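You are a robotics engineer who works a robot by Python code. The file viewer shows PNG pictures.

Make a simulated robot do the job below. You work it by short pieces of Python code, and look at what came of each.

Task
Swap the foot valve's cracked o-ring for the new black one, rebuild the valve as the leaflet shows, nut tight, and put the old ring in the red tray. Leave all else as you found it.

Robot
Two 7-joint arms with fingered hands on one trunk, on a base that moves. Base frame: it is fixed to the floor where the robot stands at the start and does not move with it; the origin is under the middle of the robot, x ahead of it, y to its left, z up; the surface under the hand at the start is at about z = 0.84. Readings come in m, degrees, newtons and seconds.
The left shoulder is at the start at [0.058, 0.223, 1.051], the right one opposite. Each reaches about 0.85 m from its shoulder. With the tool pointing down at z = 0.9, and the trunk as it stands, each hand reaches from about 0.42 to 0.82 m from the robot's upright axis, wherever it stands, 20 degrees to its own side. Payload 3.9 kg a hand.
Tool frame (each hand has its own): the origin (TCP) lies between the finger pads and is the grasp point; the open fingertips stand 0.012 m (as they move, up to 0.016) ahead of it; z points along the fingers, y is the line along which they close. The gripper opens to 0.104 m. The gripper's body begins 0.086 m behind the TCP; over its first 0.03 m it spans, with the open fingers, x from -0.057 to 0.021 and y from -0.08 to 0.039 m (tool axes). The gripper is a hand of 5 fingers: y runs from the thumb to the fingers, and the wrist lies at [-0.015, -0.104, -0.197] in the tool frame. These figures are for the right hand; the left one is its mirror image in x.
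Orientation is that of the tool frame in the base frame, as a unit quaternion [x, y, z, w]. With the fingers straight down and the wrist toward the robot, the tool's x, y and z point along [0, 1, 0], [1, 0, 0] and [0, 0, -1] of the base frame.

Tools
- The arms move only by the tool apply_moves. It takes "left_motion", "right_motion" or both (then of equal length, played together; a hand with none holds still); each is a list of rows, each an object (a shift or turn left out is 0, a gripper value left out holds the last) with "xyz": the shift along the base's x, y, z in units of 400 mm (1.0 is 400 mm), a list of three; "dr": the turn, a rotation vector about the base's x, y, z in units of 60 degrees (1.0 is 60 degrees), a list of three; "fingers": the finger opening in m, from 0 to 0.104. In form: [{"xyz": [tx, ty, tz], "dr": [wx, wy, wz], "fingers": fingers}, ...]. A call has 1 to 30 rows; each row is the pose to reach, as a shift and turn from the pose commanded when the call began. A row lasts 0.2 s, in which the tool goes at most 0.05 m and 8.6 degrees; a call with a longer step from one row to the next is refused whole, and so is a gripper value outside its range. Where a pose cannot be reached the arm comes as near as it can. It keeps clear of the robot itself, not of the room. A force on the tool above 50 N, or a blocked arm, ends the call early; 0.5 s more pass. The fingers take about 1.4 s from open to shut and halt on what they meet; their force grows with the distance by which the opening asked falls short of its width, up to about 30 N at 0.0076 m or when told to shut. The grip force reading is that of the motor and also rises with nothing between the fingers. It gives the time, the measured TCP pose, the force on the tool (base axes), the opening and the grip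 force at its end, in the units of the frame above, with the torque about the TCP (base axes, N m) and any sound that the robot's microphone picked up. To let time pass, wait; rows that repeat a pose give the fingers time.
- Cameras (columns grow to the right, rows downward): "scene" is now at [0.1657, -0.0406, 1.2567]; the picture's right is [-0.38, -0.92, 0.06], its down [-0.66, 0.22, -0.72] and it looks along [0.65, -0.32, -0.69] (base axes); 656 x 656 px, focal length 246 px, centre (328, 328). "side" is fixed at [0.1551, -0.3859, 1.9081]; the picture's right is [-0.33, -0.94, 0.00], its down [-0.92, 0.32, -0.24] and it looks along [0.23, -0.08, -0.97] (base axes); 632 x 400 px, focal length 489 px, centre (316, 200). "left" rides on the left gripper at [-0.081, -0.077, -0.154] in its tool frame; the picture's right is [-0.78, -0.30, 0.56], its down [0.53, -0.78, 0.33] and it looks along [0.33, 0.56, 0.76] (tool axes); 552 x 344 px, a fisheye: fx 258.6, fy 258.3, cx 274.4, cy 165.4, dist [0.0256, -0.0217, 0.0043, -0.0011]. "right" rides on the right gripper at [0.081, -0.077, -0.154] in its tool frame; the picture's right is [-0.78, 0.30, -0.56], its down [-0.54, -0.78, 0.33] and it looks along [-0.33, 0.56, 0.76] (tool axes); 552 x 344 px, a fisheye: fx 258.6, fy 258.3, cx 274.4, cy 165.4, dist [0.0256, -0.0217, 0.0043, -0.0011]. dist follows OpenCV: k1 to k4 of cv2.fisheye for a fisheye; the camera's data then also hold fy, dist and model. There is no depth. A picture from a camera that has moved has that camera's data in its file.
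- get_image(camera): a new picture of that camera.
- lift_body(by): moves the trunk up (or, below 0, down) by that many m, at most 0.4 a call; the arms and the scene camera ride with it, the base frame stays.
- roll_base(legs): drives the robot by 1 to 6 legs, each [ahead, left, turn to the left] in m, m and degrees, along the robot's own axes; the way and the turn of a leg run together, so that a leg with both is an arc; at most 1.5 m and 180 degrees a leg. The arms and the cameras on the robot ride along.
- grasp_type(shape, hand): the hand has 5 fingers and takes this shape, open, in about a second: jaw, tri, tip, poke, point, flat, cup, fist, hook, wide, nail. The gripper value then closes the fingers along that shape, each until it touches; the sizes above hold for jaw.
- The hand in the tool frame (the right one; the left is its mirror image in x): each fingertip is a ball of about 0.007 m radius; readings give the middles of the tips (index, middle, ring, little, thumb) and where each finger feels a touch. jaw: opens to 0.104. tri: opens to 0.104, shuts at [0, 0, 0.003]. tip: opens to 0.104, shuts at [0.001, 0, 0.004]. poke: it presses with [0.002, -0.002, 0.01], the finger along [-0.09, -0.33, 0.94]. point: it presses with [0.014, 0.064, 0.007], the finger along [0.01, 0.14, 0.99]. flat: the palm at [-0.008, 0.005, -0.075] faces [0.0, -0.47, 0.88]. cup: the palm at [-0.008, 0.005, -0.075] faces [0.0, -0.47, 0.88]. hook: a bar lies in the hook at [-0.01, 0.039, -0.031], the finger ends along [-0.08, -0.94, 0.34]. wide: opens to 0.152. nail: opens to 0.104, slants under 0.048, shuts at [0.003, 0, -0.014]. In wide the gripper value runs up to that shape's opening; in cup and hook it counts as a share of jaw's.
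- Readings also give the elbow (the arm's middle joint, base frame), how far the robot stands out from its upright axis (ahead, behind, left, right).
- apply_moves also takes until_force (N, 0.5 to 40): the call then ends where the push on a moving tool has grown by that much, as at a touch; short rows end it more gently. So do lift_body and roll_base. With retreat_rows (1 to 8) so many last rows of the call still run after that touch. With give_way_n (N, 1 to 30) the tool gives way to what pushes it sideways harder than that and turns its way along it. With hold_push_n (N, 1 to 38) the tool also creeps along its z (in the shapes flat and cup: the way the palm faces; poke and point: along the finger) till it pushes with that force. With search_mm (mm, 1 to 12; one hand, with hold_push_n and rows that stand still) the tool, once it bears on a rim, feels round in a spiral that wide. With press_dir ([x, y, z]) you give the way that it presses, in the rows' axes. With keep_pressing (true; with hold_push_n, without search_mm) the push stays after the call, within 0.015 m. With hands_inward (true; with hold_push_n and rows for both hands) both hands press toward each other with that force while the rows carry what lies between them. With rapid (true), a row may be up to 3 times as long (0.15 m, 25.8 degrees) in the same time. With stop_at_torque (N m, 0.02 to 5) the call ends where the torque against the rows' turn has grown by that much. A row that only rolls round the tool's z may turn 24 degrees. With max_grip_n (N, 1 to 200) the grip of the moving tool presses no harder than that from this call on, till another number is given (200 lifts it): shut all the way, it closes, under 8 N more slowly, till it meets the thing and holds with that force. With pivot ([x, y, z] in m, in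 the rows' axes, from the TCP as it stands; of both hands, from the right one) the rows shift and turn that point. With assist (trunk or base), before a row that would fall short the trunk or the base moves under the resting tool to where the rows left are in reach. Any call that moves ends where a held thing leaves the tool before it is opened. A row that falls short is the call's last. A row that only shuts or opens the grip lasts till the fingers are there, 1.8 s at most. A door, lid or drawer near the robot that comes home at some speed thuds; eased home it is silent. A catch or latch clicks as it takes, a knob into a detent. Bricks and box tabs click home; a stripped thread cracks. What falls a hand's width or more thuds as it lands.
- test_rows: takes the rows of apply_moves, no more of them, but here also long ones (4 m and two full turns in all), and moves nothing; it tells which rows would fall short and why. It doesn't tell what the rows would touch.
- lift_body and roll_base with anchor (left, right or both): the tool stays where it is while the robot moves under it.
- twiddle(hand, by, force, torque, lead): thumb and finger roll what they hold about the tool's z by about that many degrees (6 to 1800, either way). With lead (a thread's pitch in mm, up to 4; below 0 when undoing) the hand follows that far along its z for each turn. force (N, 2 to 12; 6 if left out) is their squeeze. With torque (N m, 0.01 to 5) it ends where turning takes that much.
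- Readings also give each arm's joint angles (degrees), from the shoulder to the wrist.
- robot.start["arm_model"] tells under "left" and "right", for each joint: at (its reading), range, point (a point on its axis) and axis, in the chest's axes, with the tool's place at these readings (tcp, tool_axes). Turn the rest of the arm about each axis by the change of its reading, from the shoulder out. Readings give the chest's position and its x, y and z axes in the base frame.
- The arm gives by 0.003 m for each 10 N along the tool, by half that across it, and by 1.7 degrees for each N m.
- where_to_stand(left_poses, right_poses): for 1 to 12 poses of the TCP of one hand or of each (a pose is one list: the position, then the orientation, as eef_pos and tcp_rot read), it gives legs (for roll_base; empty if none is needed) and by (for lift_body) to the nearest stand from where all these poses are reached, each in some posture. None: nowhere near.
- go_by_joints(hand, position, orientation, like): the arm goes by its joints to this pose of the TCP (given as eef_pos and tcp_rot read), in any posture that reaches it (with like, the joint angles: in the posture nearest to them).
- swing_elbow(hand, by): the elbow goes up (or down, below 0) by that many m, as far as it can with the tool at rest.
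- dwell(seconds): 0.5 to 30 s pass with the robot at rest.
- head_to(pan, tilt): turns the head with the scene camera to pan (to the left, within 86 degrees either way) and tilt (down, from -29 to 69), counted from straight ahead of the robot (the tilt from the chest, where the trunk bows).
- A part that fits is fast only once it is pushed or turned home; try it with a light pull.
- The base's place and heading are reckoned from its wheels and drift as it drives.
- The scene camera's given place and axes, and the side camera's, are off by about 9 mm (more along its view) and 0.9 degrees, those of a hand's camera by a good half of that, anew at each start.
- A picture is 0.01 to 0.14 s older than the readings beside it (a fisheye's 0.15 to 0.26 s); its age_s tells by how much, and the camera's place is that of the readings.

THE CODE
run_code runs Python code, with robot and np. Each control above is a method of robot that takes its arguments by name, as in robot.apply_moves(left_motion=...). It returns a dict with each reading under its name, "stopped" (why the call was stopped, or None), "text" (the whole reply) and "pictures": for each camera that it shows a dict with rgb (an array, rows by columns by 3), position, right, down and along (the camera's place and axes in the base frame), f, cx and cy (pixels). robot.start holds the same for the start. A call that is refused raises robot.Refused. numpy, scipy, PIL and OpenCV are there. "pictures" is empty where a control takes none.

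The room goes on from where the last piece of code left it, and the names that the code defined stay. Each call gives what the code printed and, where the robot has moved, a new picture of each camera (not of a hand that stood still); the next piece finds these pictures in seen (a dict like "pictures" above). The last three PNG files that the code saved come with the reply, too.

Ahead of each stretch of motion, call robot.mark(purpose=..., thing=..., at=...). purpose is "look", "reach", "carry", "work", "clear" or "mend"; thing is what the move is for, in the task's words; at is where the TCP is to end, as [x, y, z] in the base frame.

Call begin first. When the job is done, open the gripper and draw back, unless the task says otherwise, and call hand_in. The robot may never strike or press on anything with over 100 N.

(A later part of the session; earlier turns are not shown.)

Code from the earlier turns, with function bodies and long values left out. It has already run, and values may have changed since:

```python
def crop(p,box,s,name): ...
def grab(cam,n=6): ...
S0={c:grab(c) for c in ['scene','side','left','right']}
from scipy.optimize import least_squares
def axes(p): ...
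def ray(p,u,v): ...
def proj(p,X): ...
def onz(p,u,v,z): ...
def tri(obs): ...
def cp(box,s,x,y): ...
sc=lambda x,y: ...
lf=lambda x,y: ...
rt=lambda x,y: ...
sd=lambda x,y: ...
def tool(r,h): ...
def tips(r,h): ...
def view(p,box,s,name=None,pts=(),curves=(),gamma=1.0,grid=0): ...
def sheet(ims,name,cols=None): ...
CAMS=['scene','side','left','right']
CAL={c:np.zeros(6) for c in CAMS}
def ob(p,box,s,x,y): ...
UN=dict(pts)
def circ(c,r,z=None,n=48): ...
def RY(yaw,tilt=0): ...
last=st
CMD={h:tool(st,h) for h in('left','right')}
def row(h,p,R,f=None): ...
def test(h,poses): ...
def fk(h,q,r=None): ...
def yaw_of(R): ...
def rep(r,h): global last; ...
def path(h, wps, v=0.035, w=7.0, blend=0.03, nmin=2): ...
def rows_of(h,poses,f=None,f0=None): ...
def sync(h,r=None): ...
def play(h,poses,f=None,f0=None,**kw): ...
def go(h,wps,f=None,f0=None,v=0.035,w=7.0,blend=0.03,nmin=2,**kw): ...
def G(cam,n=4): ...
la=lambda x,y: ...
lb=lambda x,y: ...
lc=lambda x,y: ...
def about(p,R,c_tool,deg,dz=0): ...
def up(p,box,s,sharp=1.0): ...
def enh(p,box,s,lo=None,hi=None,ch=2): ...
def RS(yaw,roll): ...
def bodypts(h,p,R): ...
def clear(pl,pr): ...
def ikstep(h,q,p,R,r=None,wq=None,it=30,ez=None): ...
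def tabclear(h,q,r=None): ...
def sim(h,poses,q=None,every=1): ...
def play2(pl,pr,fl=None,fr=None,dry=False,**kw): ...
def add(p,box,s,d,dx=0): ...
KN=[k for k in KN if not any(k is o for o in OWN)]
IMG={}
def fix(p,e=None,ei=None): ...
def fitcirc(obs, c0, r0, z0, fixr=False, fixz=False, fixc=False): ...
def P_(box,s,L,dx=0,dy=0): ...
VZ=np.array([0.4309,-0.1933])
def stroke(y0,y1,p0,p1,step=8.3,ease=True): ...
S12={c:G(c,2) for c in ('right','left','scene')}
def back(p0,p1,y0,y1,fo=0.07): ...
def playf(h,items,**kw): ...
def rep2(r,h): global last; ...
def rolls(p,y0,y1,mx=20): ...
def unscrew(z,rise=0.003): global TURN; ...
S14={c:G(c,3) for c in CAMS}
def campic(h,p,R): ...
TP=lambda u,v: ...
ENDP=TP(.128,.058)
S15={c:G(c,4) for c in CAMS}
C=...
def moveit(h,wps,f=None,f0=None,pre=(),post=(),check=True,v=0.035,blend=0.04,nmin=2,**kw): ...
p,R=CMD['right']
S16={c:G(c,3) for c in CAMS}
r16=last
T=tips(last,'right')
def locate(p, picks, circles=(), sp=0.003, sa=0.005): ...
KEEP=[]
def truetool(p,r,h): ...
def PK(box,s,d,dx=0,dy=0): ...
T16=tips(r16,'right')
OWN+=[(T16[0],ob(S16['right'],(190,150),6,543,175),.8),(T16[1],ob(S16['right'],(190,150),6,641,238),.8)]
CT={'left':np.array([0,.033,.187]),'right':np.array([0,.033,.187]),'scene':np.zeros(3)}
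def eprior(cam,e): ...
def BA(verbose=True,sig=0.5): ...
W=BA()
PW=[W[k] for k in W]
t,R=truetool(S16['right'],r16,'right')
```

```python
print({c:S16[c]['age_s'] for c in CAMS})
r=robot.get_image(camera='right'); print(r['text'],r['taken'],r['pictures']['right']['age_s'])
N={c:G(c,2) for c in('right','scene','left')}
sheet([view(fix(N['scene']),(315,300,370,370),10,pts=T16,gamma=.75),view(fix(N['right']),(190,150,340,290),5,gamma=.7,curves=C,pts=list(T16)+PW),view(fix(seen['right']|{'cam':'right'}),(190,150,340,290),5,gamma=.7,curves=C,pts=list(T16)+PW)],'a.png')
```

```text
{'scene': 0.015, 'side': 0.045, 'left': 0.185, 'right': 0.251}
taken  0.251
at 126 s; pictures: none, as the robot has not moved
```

View /workdir/runs/start0/a.png

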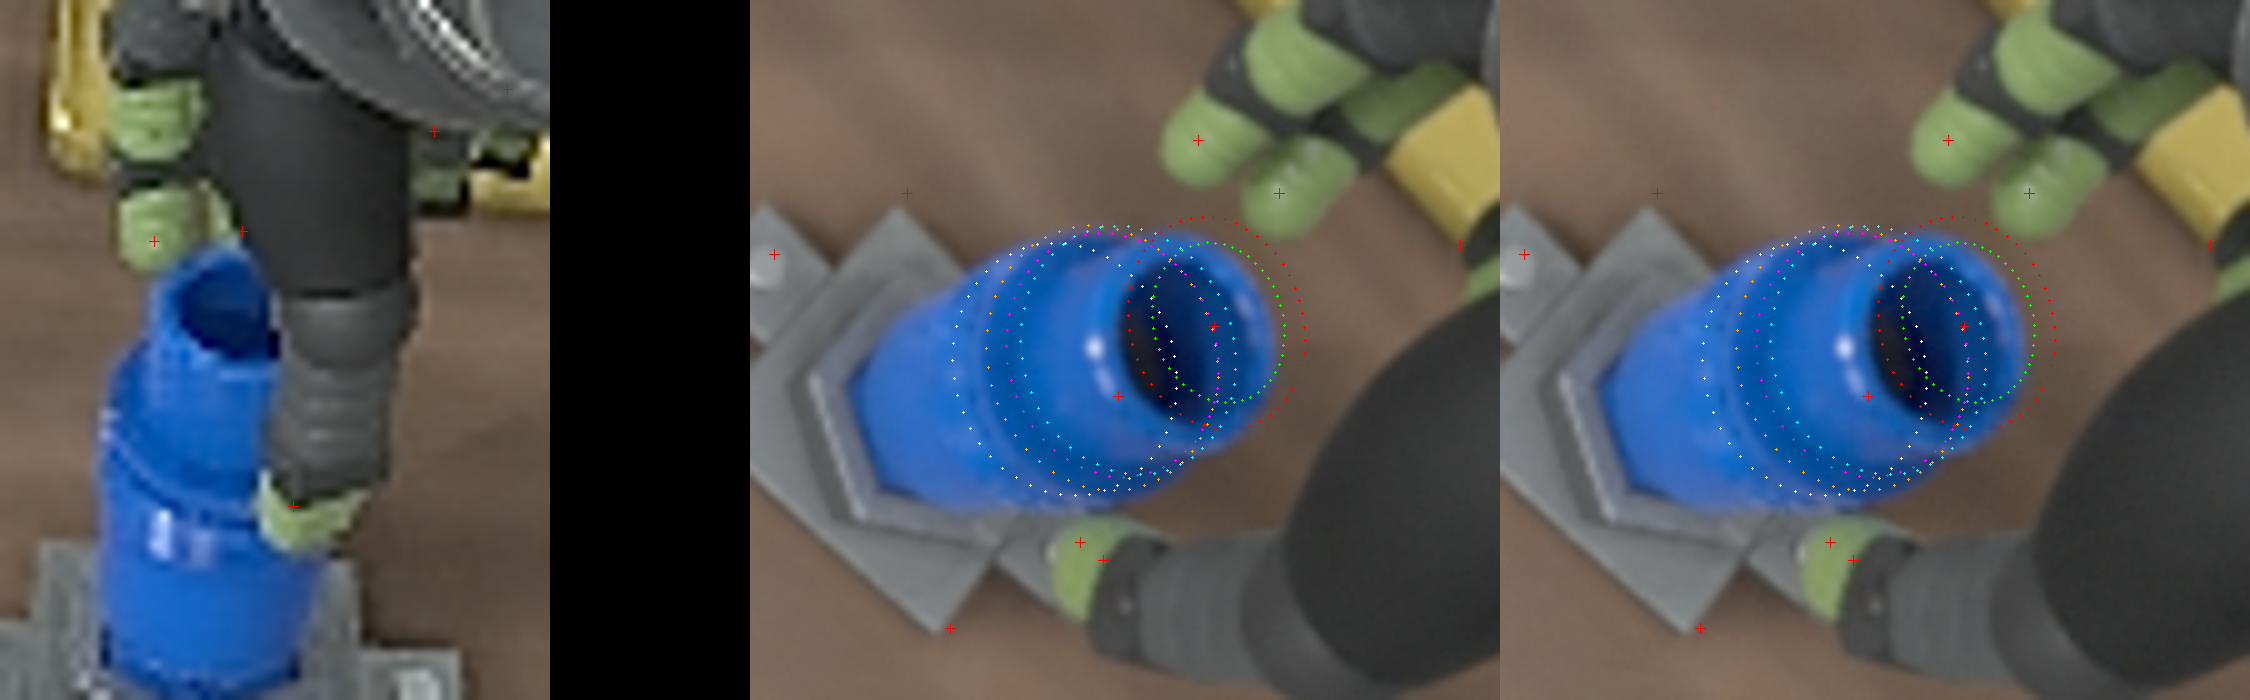

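```python
p,R=CMD['right']; p=p+[0.0006,0.0015,0]
r=playf('right',[(p,R,0.048),(p,R,0.0),(p,R,0.0)],max_grip_n=10); print(r['right_fingertips'])
END_GRIP=CMD['right']; rEG=last; S17={c:G(c,2) for c in CAMS}
if sum(t is not None for t in r['right_touch'])>=2:
    robot.mark(purpose='carry',thing='end piece',at=[*ENDP.tolist(),0.87])
    r=playf('right',[(p+[0,0,z],R,None) for z in(.001,.004,.008,.013,.019,.026,.033,.038,.04)],until_force=4)
    S18={c:G(c,3) for c in CAMS}; r18=last
    sheet([view(fix(S18['right']),(180,150,330,290),6,gamma=.7),view(fix(S18['left']),(370,15,470,135),7,gamma=.75)],'a.png')
    sheet([view(fix(S17['right']),(180,150,330,290),6,gamma=.7,curves=C,pts=PW),view(fix(S17['left']),(370,30,470,150),7,gamma=.75,curves=C,pts=PW)],'b.png')
```

```text
t 128.6 p [ 0.4295 -0.1931  0.9511] yaw -10.0 F [0.2, -0.4, -1.0] mean [0.12, -0.47, 0.02] T [-0.05, -0.01, 0.01] w 0.0275 g 8.5 q [-32.6, 129.5, 58.0, 133.9, -101.8, 74.4, -88.3] stop None
   touch [[0.0072, 0.0149, 0.0035], [-0.0066, 0.0147, 0.0035], None, None, [-0.0001, -0.0179, 0.0025]] []
[[0.0077, 0.0182, 0.0043], [-0.0089, 0.0191, 0.0034], [-0.0254, -0.0075, -0.063], [-0.0367, -0.0074, -0.0675], [-0.0004, -0.0218, 0.0032]]
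t 131.1 p [ 0.4298 -0.1949  0.9898] yaw -10.0 F [0.6, 0.0, -0.3] mean None T [0.01, 0.0, 0.04] w 0.0239 g 10.2 q [-29.5, 129.2, 61.6, 130.6, -95.3, 77.0, -93.5] stop None
   touch [[0.0074, 0.0134, 0.0042], [-0.0071, 0.0138, 0.0041], None, None, [0.0004, -0.0174, 0.0025]] []
at 131 s; pictures: scene, right, side, a.png, b.png
```

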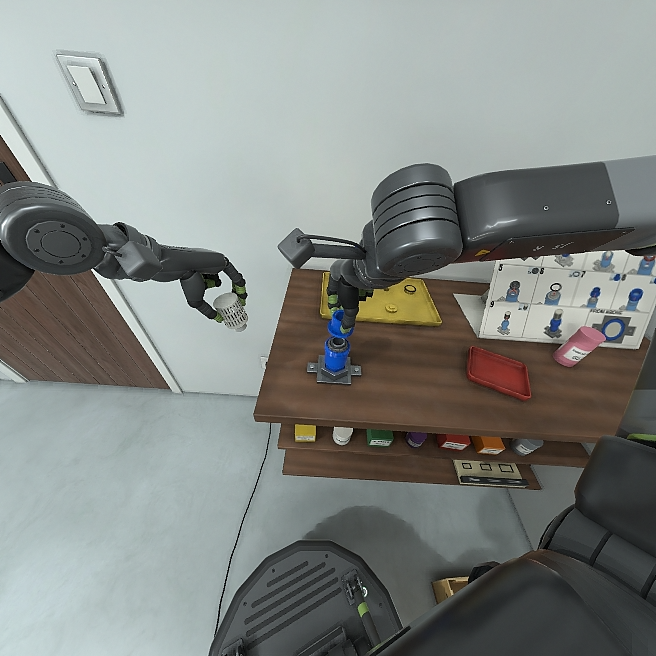

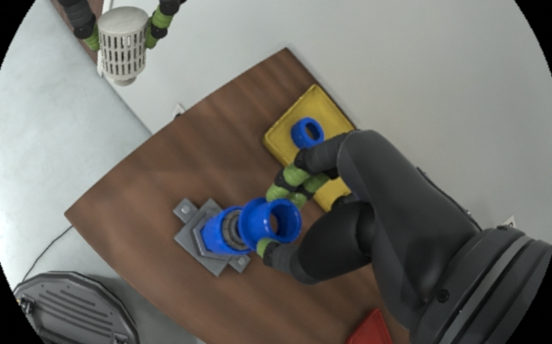

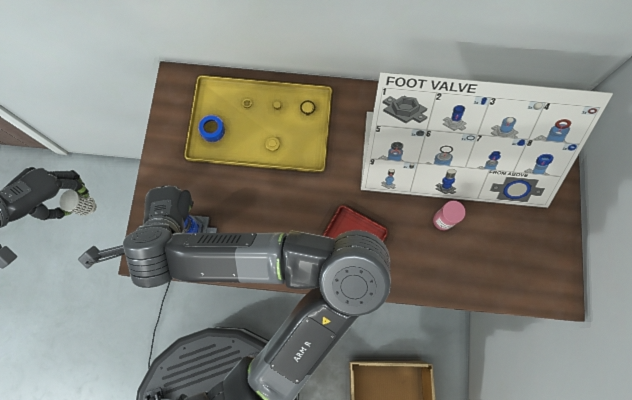

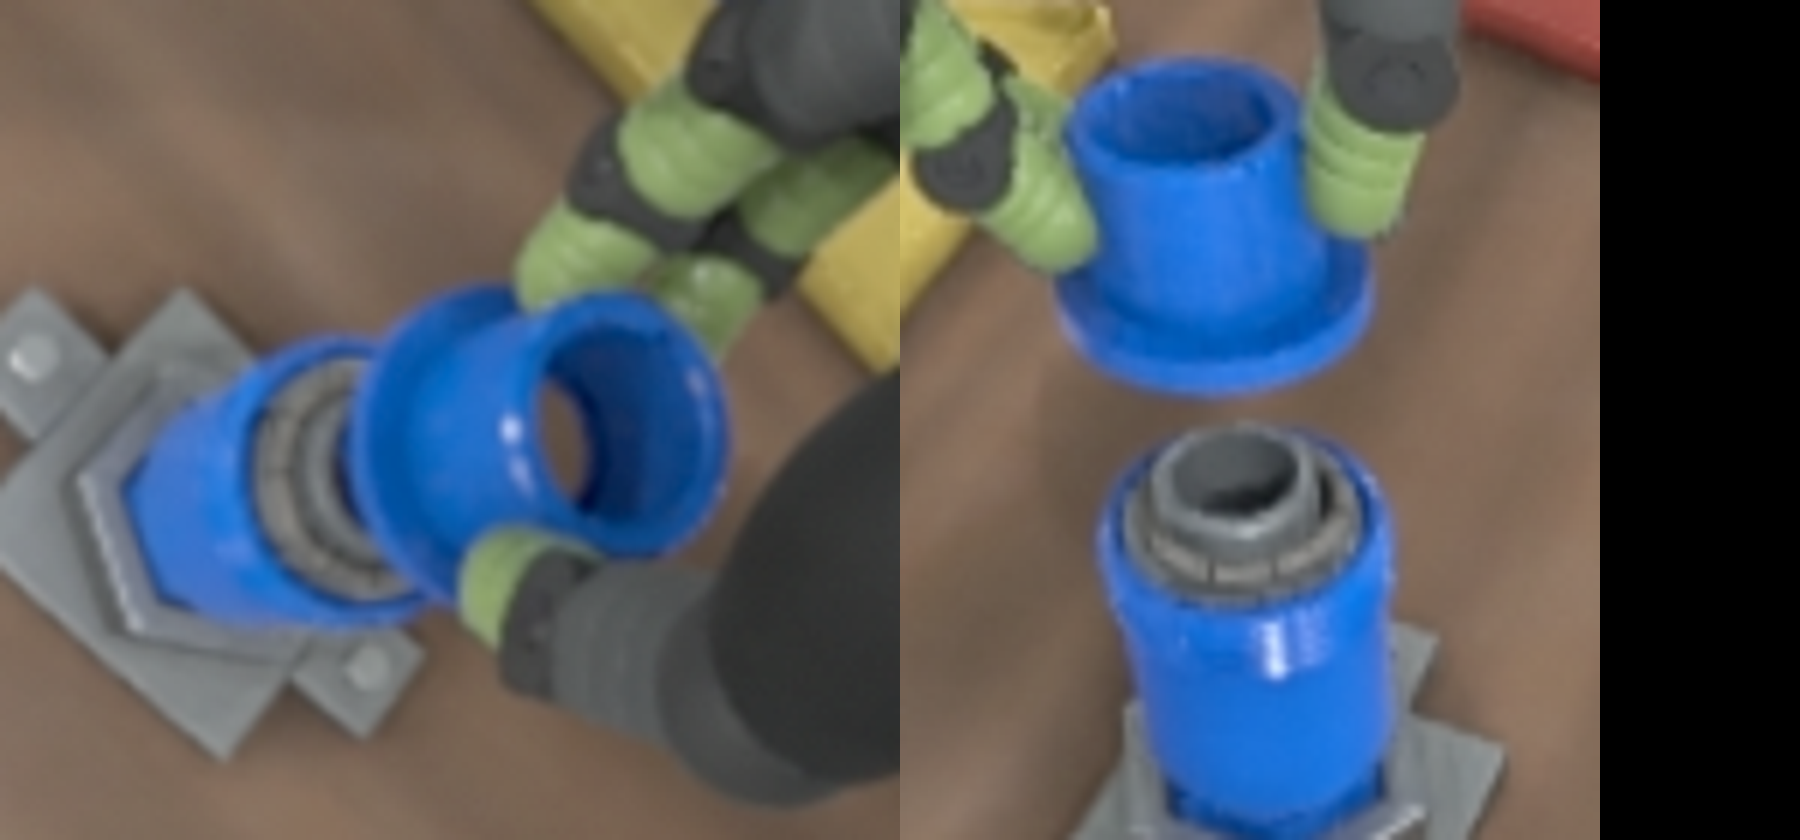

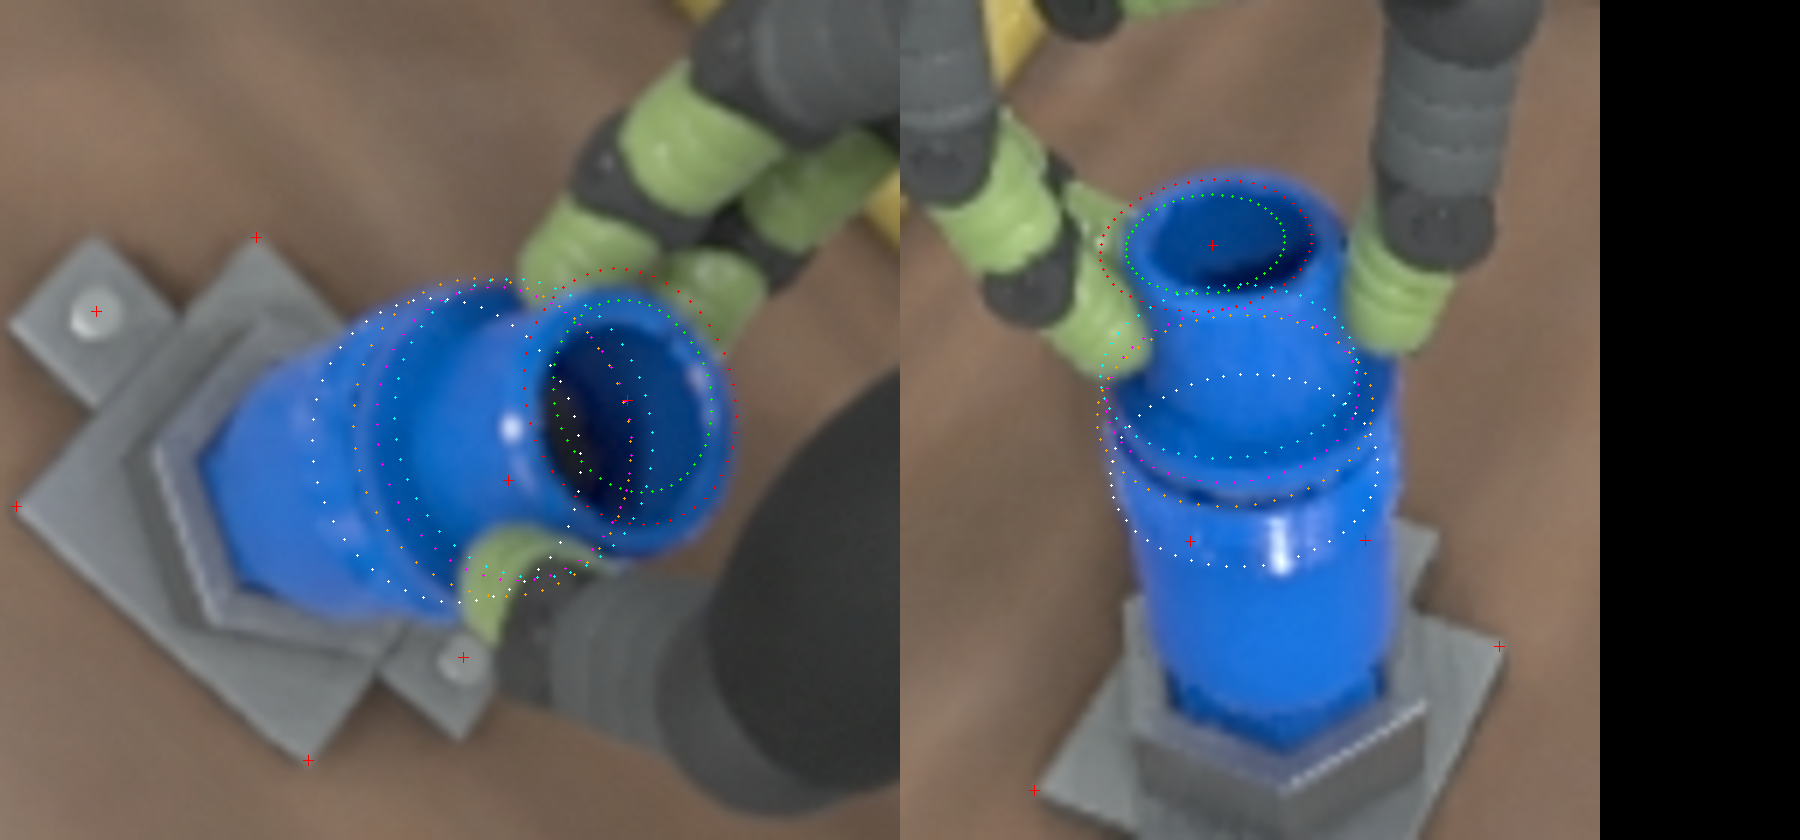

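```python
r=moveit('right',[([0.47,-0.235,0.995],RY(-12)),([*ENDP,0.955],RY(-20)),([*ENDP,0.877],RY(-20))],blend=0.05)
p,R=CMD['right']
r=playf('right',[(p-[0,0,z],R,None) for z in np.arange(.002,.0181,.002)],until_force=2.2)
END_SET=CMD['right']; rES=last
S19={c:G(c,6) for c in CAMS}; r19=last
C=[circ(VZ,.0115,0.936),circ(VZ,.018,0.928),circ(VZ,.0225,0.926)]
view(fix(S19['left']),(388,65,455,130),16,'a.png',gamma=.8)
sheet([view(fix(S19['scene']),(320,328,358,368),20,gamma=.8),view(fix(S19['side']),(165,207,200,245),20,gamma=.8)],'b.png')
```

```text
rows 13 table 0.234 other 0.092 [ -50.  124.   50.   95. -109.   56. -114.] every row is in reach
t 134.4 p [ 0.5938 -0.3714  0.8762] yaw -19.8 F [0.3, 1.2, -0.6] mean None T [0.0, 0.01, 0.0] w 0.0238 g 10.1 q [-49.7, 123.5, 50.3, 96.3, -109.6, 56.1, -113.1] stop None
   touch [[0.0064, 0.0137, 0.0039], [-0.0071, 0.0146, 0.0039], None, None, [-0.0001, -0.0179, 0.003]] []
t 136.4 p [ 0.5951 -0.3721  0.8668] yaw -19.8 F [0.3, 0.6, -0.1] mean None T [-0.01, 0.02, 0.01] w 0.0253 g 9.5 q [-50.5, 123.6, 49.6, 96.2, -110.3, 54.9, -112.4] stop stopped in row 8 (right hand): the force on the tool changed by as much as was asked; the commanded pose now lies on the row's line, as far along as the tool got
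   touch [[0.0074, 0.0136, 0.0037], [-0.0074, 0.015, 0.0036], None, None, [0.0003, -0.0181, 0.0032]] []
at 136 s; pictures: scene, right, side, a.png, b.png
```

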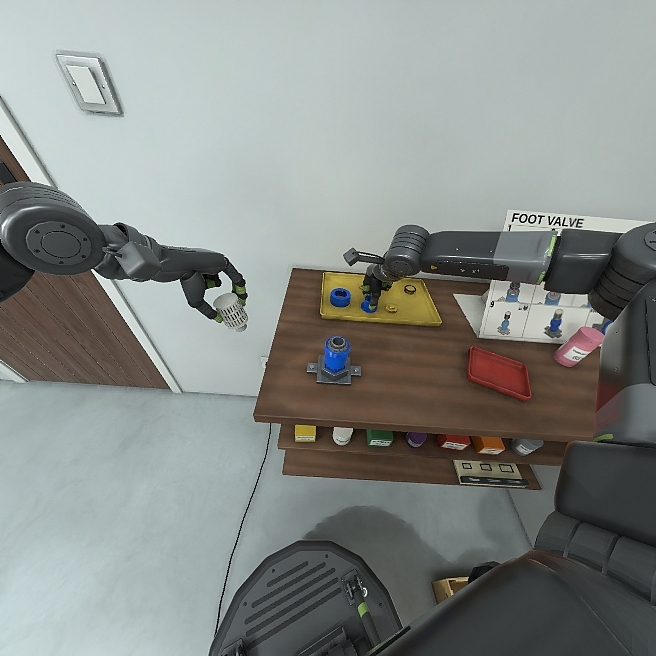

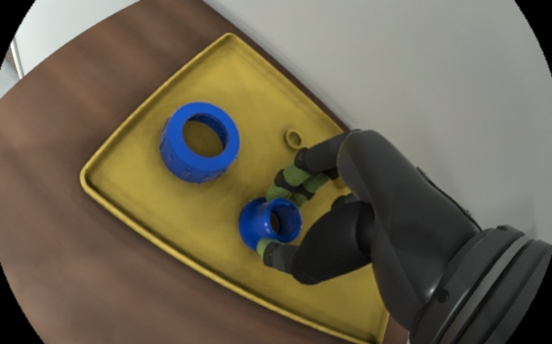

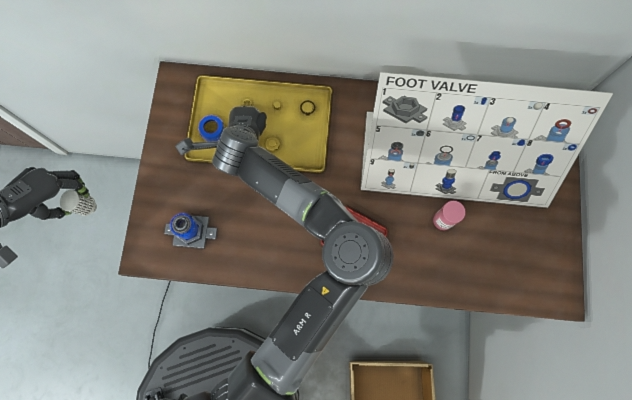

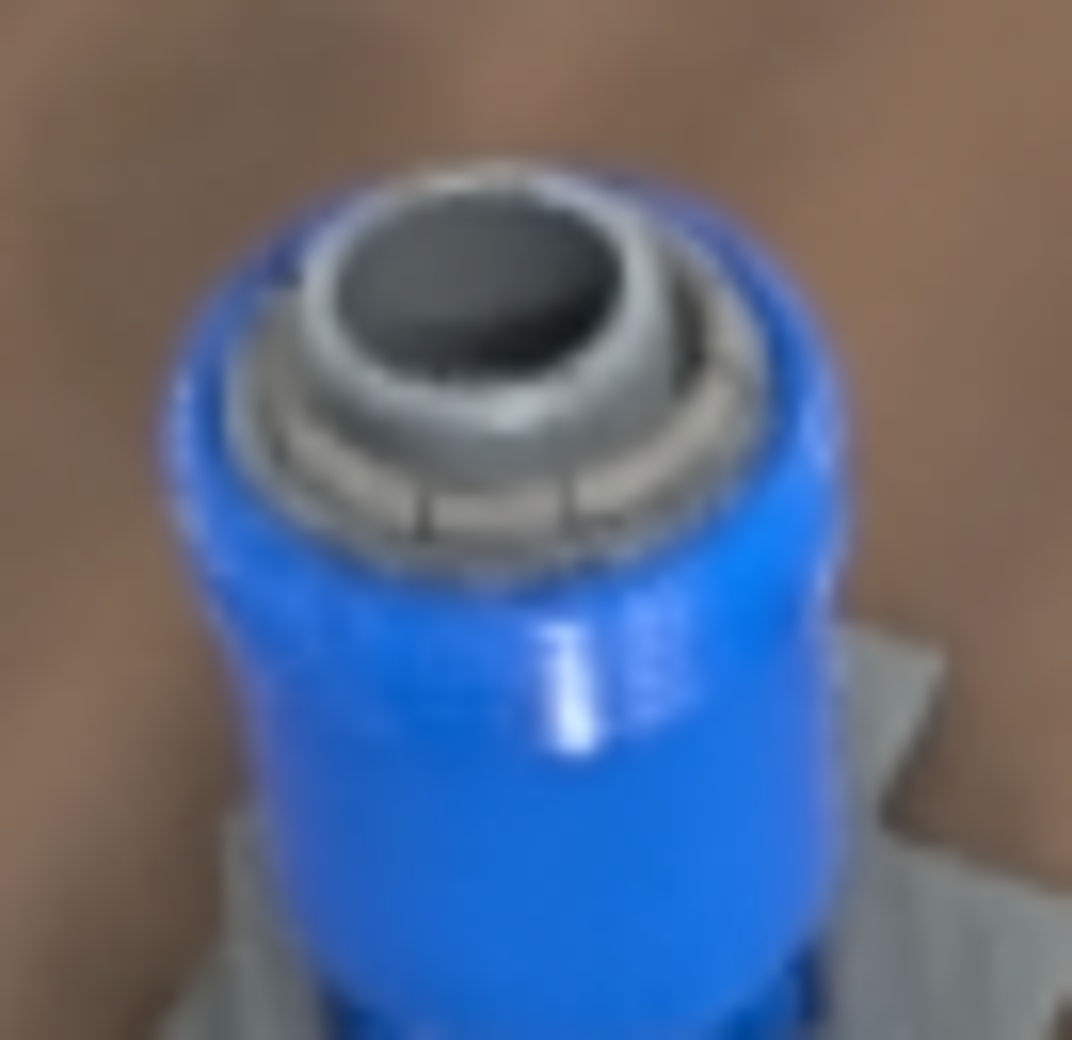

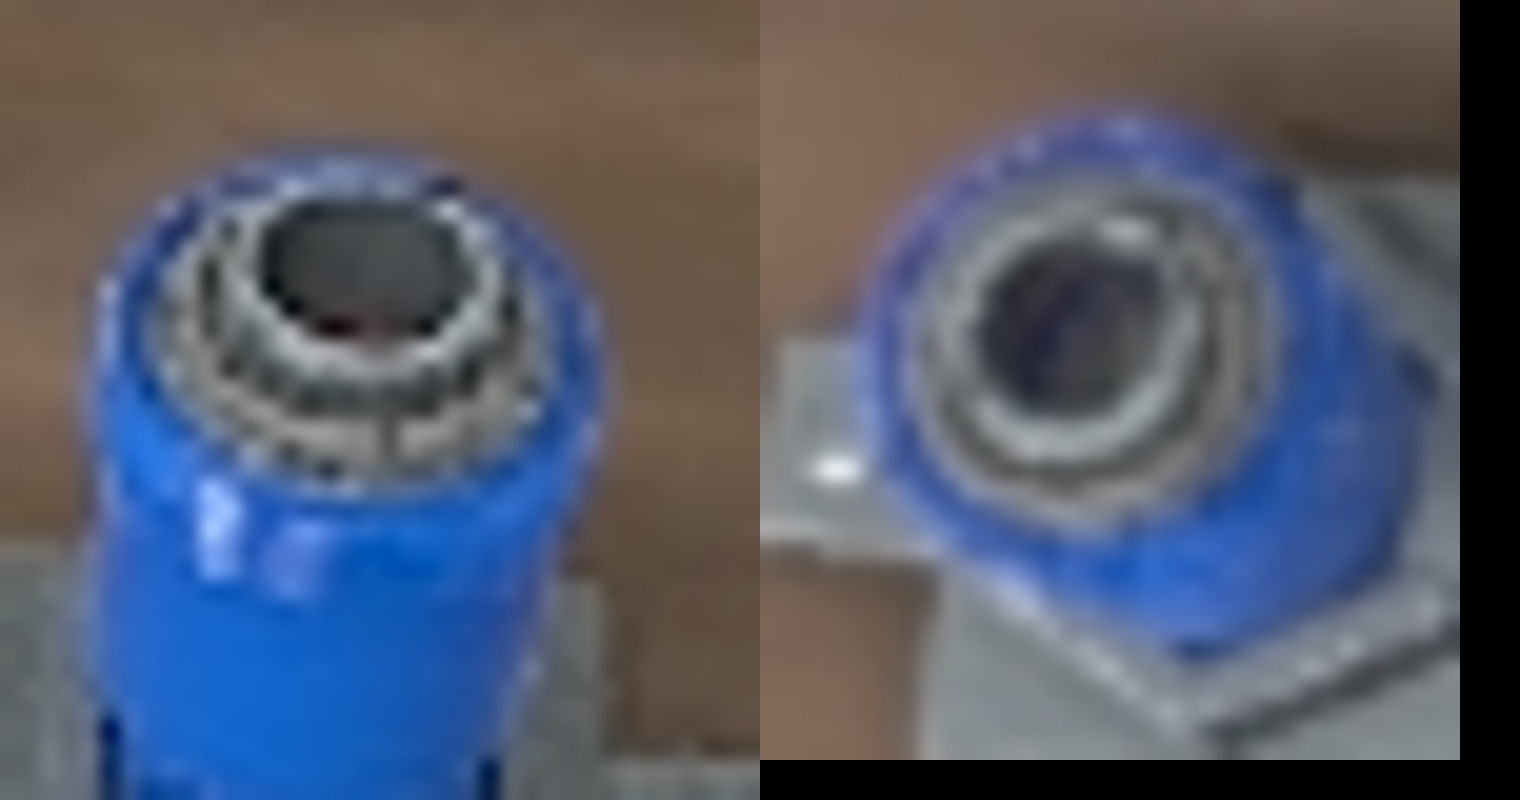

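```python
sheet([view(fix(S19['left']),(380,100,465,180),9,gamma=.8,pts=PW),view(fix(S19['scene']),(302,350,368,392),11,gamma=.8,pts=PW)],'a.png')
view(fix(S18['right']),(205,195,275,262),14,'b.png',gamma=.7)
```

```text
at 136 s; pictures: a.png, b.png
```

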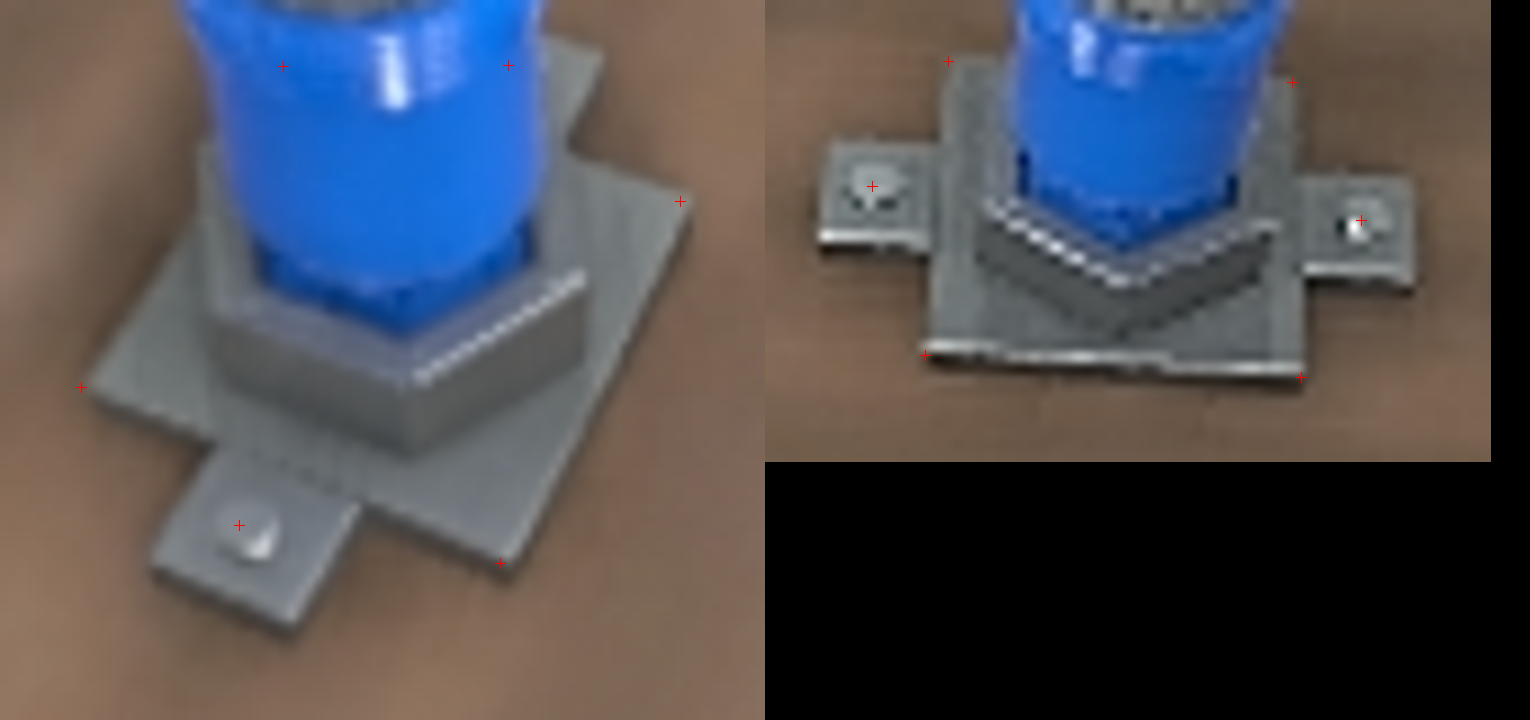

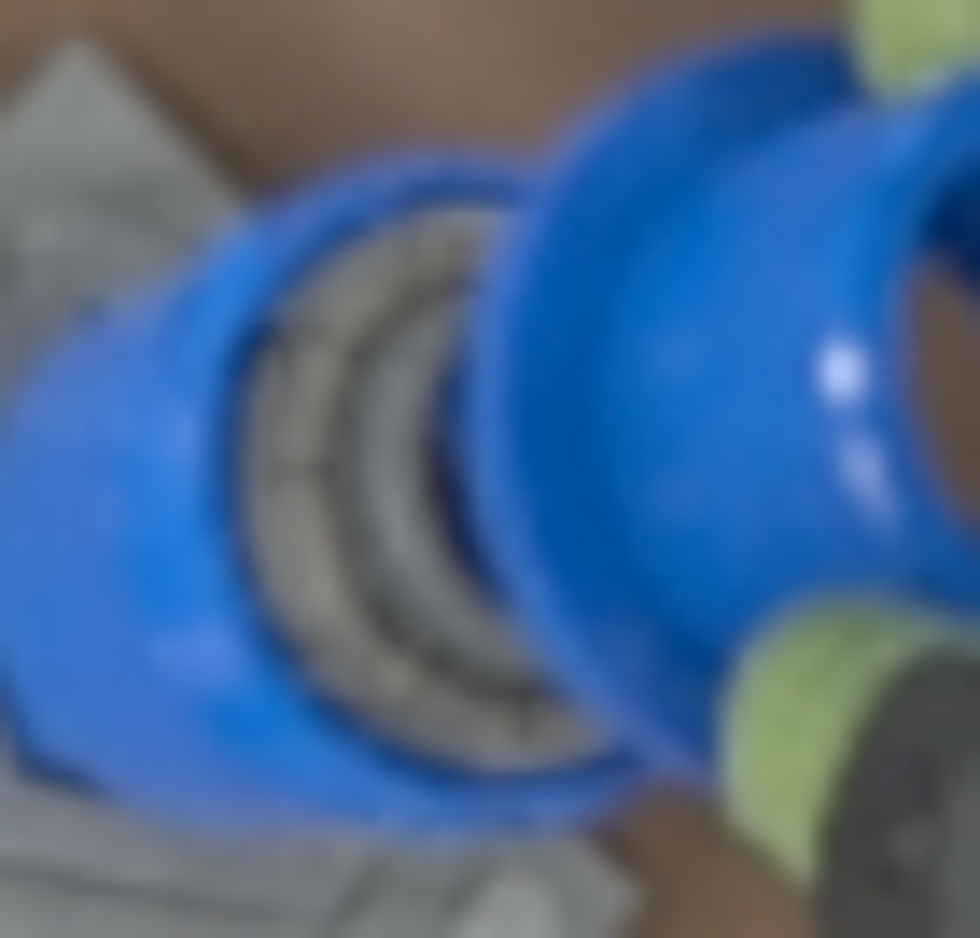

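```python
L19=locate(S19['left'],PK((380,100),9,{'plate BL':(85,392),'plate FL':(512,570),'plate FR':(692,203),'bolt L':(247,527)}),sp=.001,sa=.004)
C19=locate(S19['scene'],PK((302,350),11,{'plate FL':(925,349),'plate FR':(1305,371),'bolt L':(874,182),'bolt R':(1362,216),'plate BL':(950,58)},765),sp=.001,sa=.003)
D19=fix(S19['side'])
A=lambda L:(L19,P_((388,65),16,L)); B=lambda L:(C19,P_((320,328),20,L)); D=lambda L:(D19,P_((165,207),20,L,760))
sb=fitcirc([A([(333,292),(375,222),(480,192),(580,215),(625,272),(570,355),(470,380),(380,358)]),B([(260,262),(290,208),(365,195),(450,220),(475,280),(430,330),(365,340),(295,320)]),D([(975,335),(1010,265),(1075,240),(1160,300),(1140,380),(1060,420),(1000,395)])],VZ,.009,.936); print('spigot bore',sb)
so=fitcirc([A([(298,295),(350,205),(480,160),(600,190),(658,270),(610,372),(480,420),(350,385)])],sb[0],.0115,sb[2],fixz=True); print('spigot outer',so)
rg=fitcirc([A([(310,445),(380,490),(490,510),(620,480),(700,425),(725,360),(700,290)]),B([(185,320),(230,395),(340,435),(450,425),(515,370)]),D([(1230,350),(1210,430),(1150,485),(1080,505)])],VZ,.015,.929); print('ring',rg)
ce=fitcirc([A([(222,400),(260,490),(360,560),(490,590),(620,560),(730,485),(772,390),(745,300)]),B([(145,325),(190,420),(290,480),(370,492),(470,470),(550,370)]),D([(905,360),(950,470),(1080,530),(1200,490),(1285,340),(1240,230),(1110,170),(960,230)])],VZ,.018,.927); print('carrier edge',ce)
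rm=fitcirc([A([(160,430),(195,310),(290,210),(700,195),(800,300),(845,420)]),B([(88,340),(140,220),(340,145),(520,205),(605,340)]),D([(858,340),(900,230),(1000,140),(1120,105)])],ce[0],.0225,ce[2],fixz=True); print('rim',rm)
C=[circ(sb[0],sb[1],sb[2]),circ(rg[0],rg[1],rg[2]),circ(ce[0],ce[1],ce[2]),circ(rm[0],rm[1],rm[2])]
view(L19,(388,65,455,130),14,'a.png',gamma=.8,curves=C)
```

```text
left shift [ 0.4 -0.3 -0.1] rot [ 0.04 -0.13 -0.03] res [ 0.5 -0.2 -0.4 -0.3 -0.3  0.2  0.1  0.2]
scene shift [-0.2  0.1 -0.2] rot [-0.07 -0.02  0.01] res [ 0.2  0.2 -0.2  0.1 -0.  -0.   0.1 -0.  -0.  -0.1]
spigot bore (array([ 0.4308, -0.1939]), np.float64(0.009838559210363213), np.float64(0.9336394053154887), 0.21917083383674515)
spigot outer (array([ 0.4308, -0.1936]), np.float64(0.012901917033086114), np.float64(0.9336394053154887), 0.20877043676401325)
ring (array([ 0.4299, -0.1929]), np.float64(0.01566184106226071), np.float64(0.9281305262163063), 0.14991713304764262)
carrier edge (array([ 0.4306, -0.1936]), np.float64(0.019336450483801275), np.float64(0.9244469016916494), 0.2345004956825962)
rim (array([ 0.4308, -0.1937]), np.float64(0.02449172858296376), np.float64(0.9244469016916494), 0.3784892886899069)
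at 136 s; pictures: a.png
```

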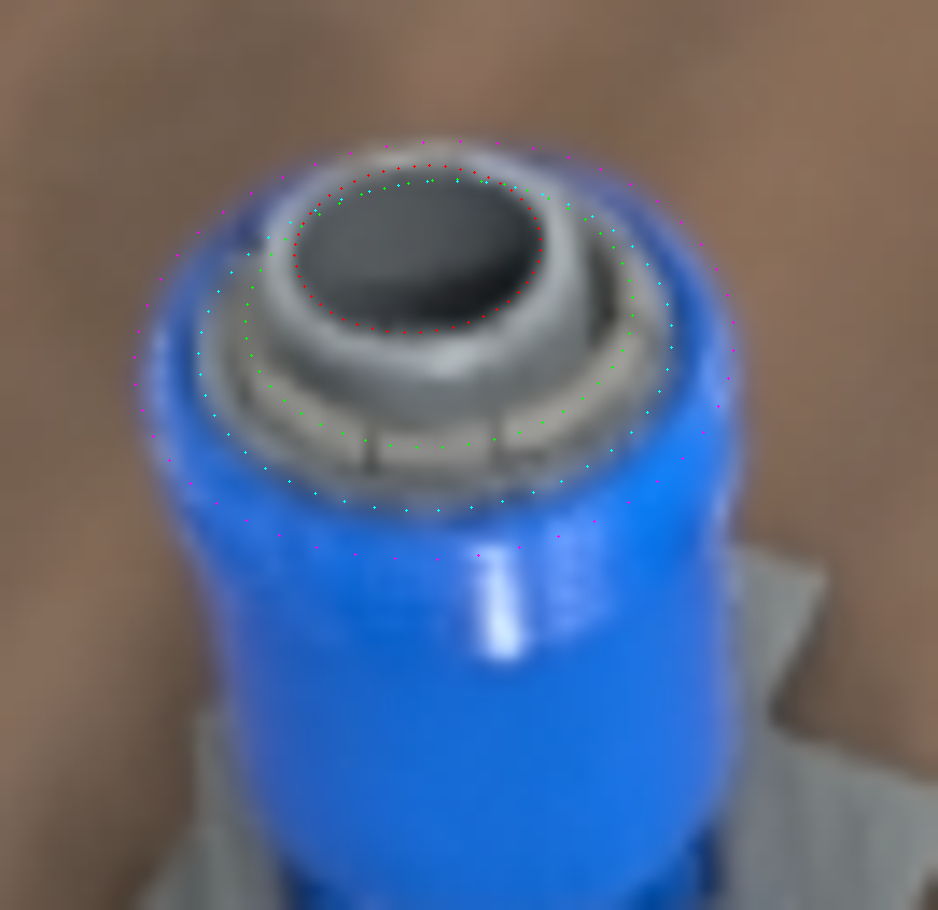

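```python
RINGC=np.array([0.4301,-0.1931]); SPIG=np.array([0.4308,-0.1938])
robot.mark(purpose='reach',thing='cracked o-ring',at=[*RINGC.tolist(),0.925])
p,R=CMD['right']
r=moveit('right',[(p+[0,0,.06],R),([0.52,-0.29,0.975],RY(-14))],pre=[(p,R,0.048)],f=0.048,blend=0.03)
r=robot.grasp_type(shape='nail',hand='right'); rep2(r,'right'); print(r['right_fingertips'])
r=moveit('right',[([RINGC[0]+.015,RINGC[1]-.012,0.972],RY(-6)),([*RINGC,0.95],RY(-5))],f=0.042,blend=0.02,post=[(np.array([*RINGC,0.95]),RY(-5),0.042)]*2)
print(r['right_fingertips'])
S20={c:G(c,4) for c in CAMS}; r20=last; T=tips(last,'right')
sheet([view(fix(S20['right']),(180,150,330,290),6,gamma=.7,curves=C,pts=list(T)+PW),view(fix(S20['left']),(370,30,470,150),7,curves=C,gamma=.75,pts=list(T)+PW)],'a.png')
```

```text
rows 8 table 0.243 other 0.155 [ -35.  122.   55.  113. -101.   70. -111.] every row is in reach
t 139.7 p [ 0.5198 -0.2898  0.9742] yaw -14.1 F [-0.3, 0.1, 0.1] mean None T [-0.02, -0.01, 0.02] w 0.0481 g 0.1 q [-34.9, 122.9, 54.2, 113.6, -101.4, 69.8, -110.3] stop None
   touch None []
t 140.6 p [ 0.5199 -0.29    0.9742] yaw -14.0 F [0.0, 0.8, -0.2] mean None T [0.01, 0.0, 0.0] w 0.0978 g 0.1 q [-35.0, 122.8, 54.2, 113.5, -101.4, 69.7, -110.5] stop None
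   touch None []
[[0.0002, 0.0592, 0.0015], [-0.0086, -0.0036, -0.0414], [-0.0249, -0.0063, -0.0548], [-0.0373, -0.0079, -0.0624], [-0.0001, -0.0595, 0.0026]]
rows 8 table 0.307 other 0.094 [ -34.  127.   57.  134. -104.   71.  -94.] every row is in reach
t 142.8 p [ 0.4294 -0.1914  0.9501] yaw -5.1 F [-0.1, 0.4, -0.6] mean [0.03, 0.1, -0.07] T [-0.04, -0.02, 0.01] w 0.0416 g 0.0 q [-33.8, 127.6, 58.1, 134.2, -103.2, 71.7, -93.2] stop None
   touch None []
[[0.0003, 0.0273, -0.0144], [-0.0097, -0.0035, -0.0467], [-0.0249, -0.0063, -0.0548], [-0.0355, -0.0078, -0.0624], [0.001, -0.0281, -0.0154]]
at 143 s; pictures: scene, right, side, a.png
```

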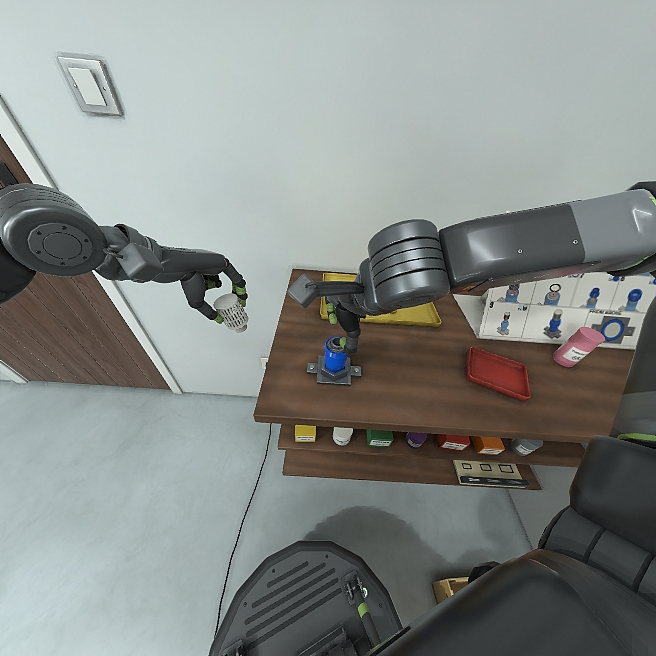

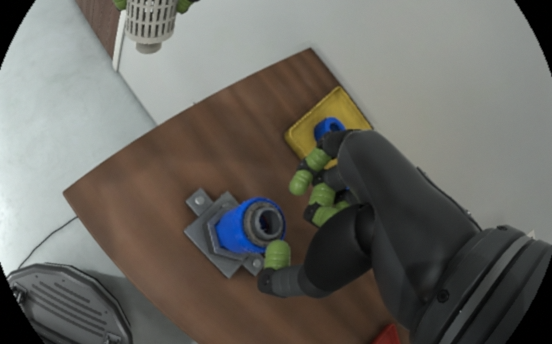

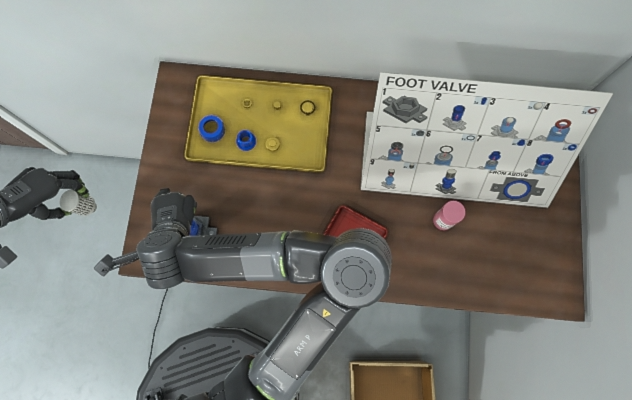

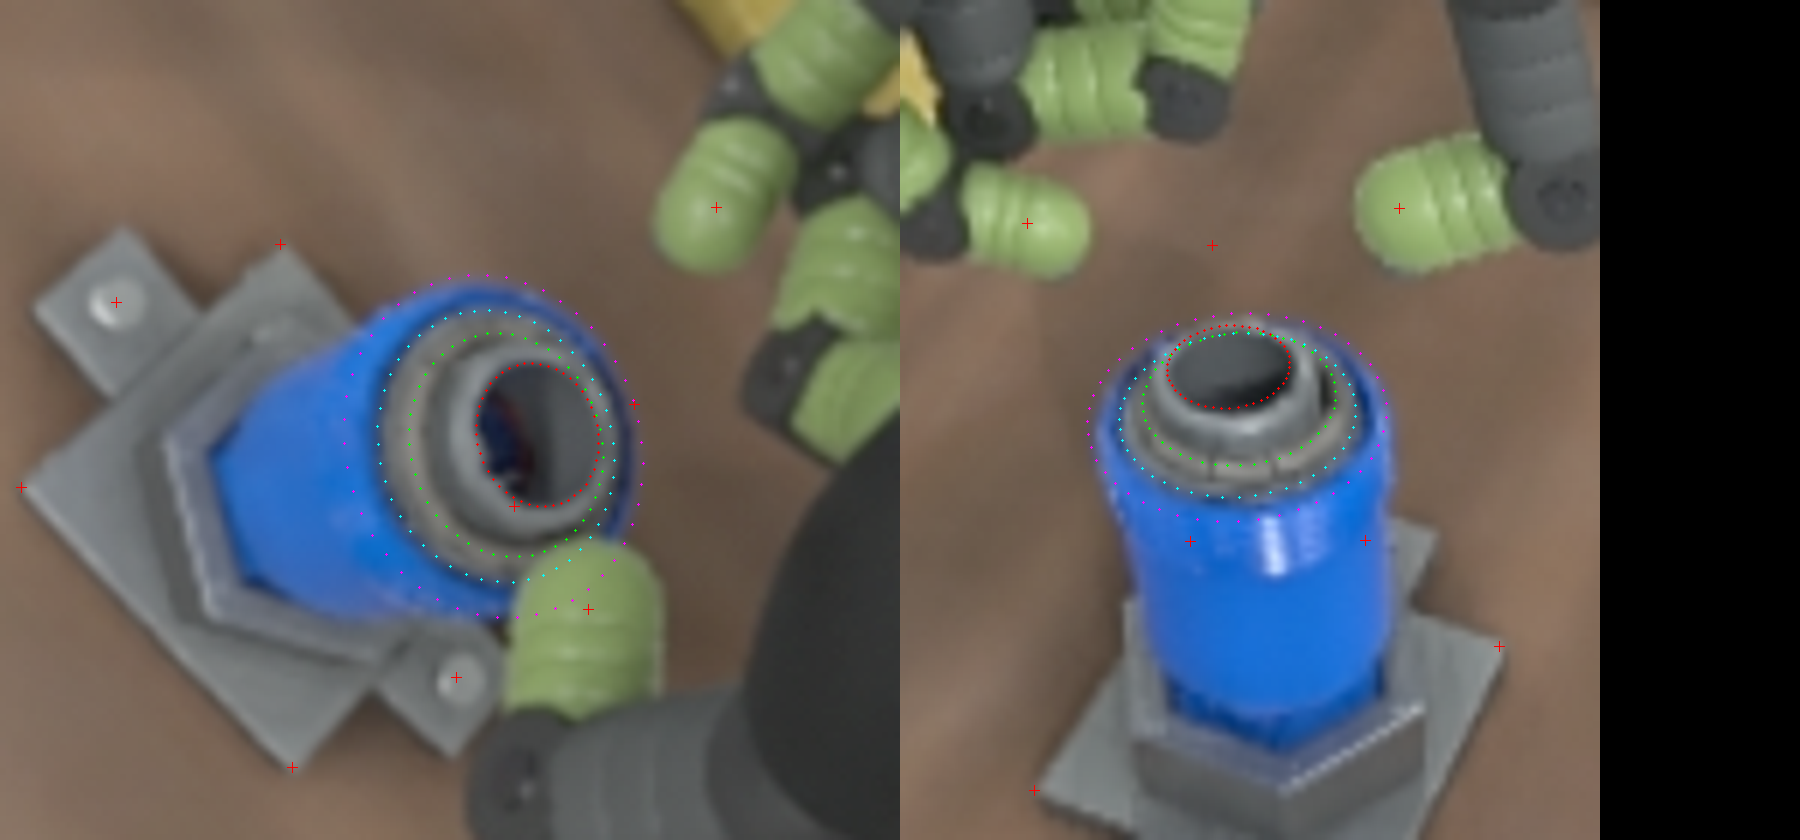

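```python
sheet([view(fix(S20['left']),(370,42,410,78),20,gamma=.7,pts=T),view(fix(S20['left']),(428,42,472,78),20,gamma=.7,pts=T)],'a.png')
sheet([view(fix(S20['right']),(280,160,330,205),16,gamma=.7,pts=T),view(fix(S20['scene']),(318,295,368,360),14,gamma=.7,pts=T)],'b.png')
R20=locate(S20['right'],PK((180,150),6,{'bolt L':(116,303),'plate BL':(285,241),'plate FL':(20,490),'plate FR':(293,771),'bolt R':(461,679)}),circles=[(sb[0],sb[1],sb[2],P_((180,150),6,[(477,420),(495,372),(540,360),(590,400),(604,450),(575,503),(520,500),(487,462)]))],sp=.002)
t,R=truetool(S20['right'],r20,'right'); print('true',t,'read',last['right_eef_pos'],'cmd',CMD['right'][0],'ring in tool',R.T@(np.array([*RINGC,.927])-t))
```

```text
right shift [ 0.5 -1.1 -1.8] rot [ 0.02 -0.1   0.09] res [ 0.  -0.2 -0.5  0.4  0.1 -0.2  0.2 -0.2 -0.2  0.   0.3  1.   0.4  0.2  0.3  0.7  0.1  0.1]
true [ 0.4299 -0.1921  0.9481] read [0.4294, -0.1914, 0.9501] cmd [ 0.4301 -0.1931  0.95  ] ring in tool [-0.001   0.0003  0.0211]
at 143 s; pictures: a.png, b.png
```

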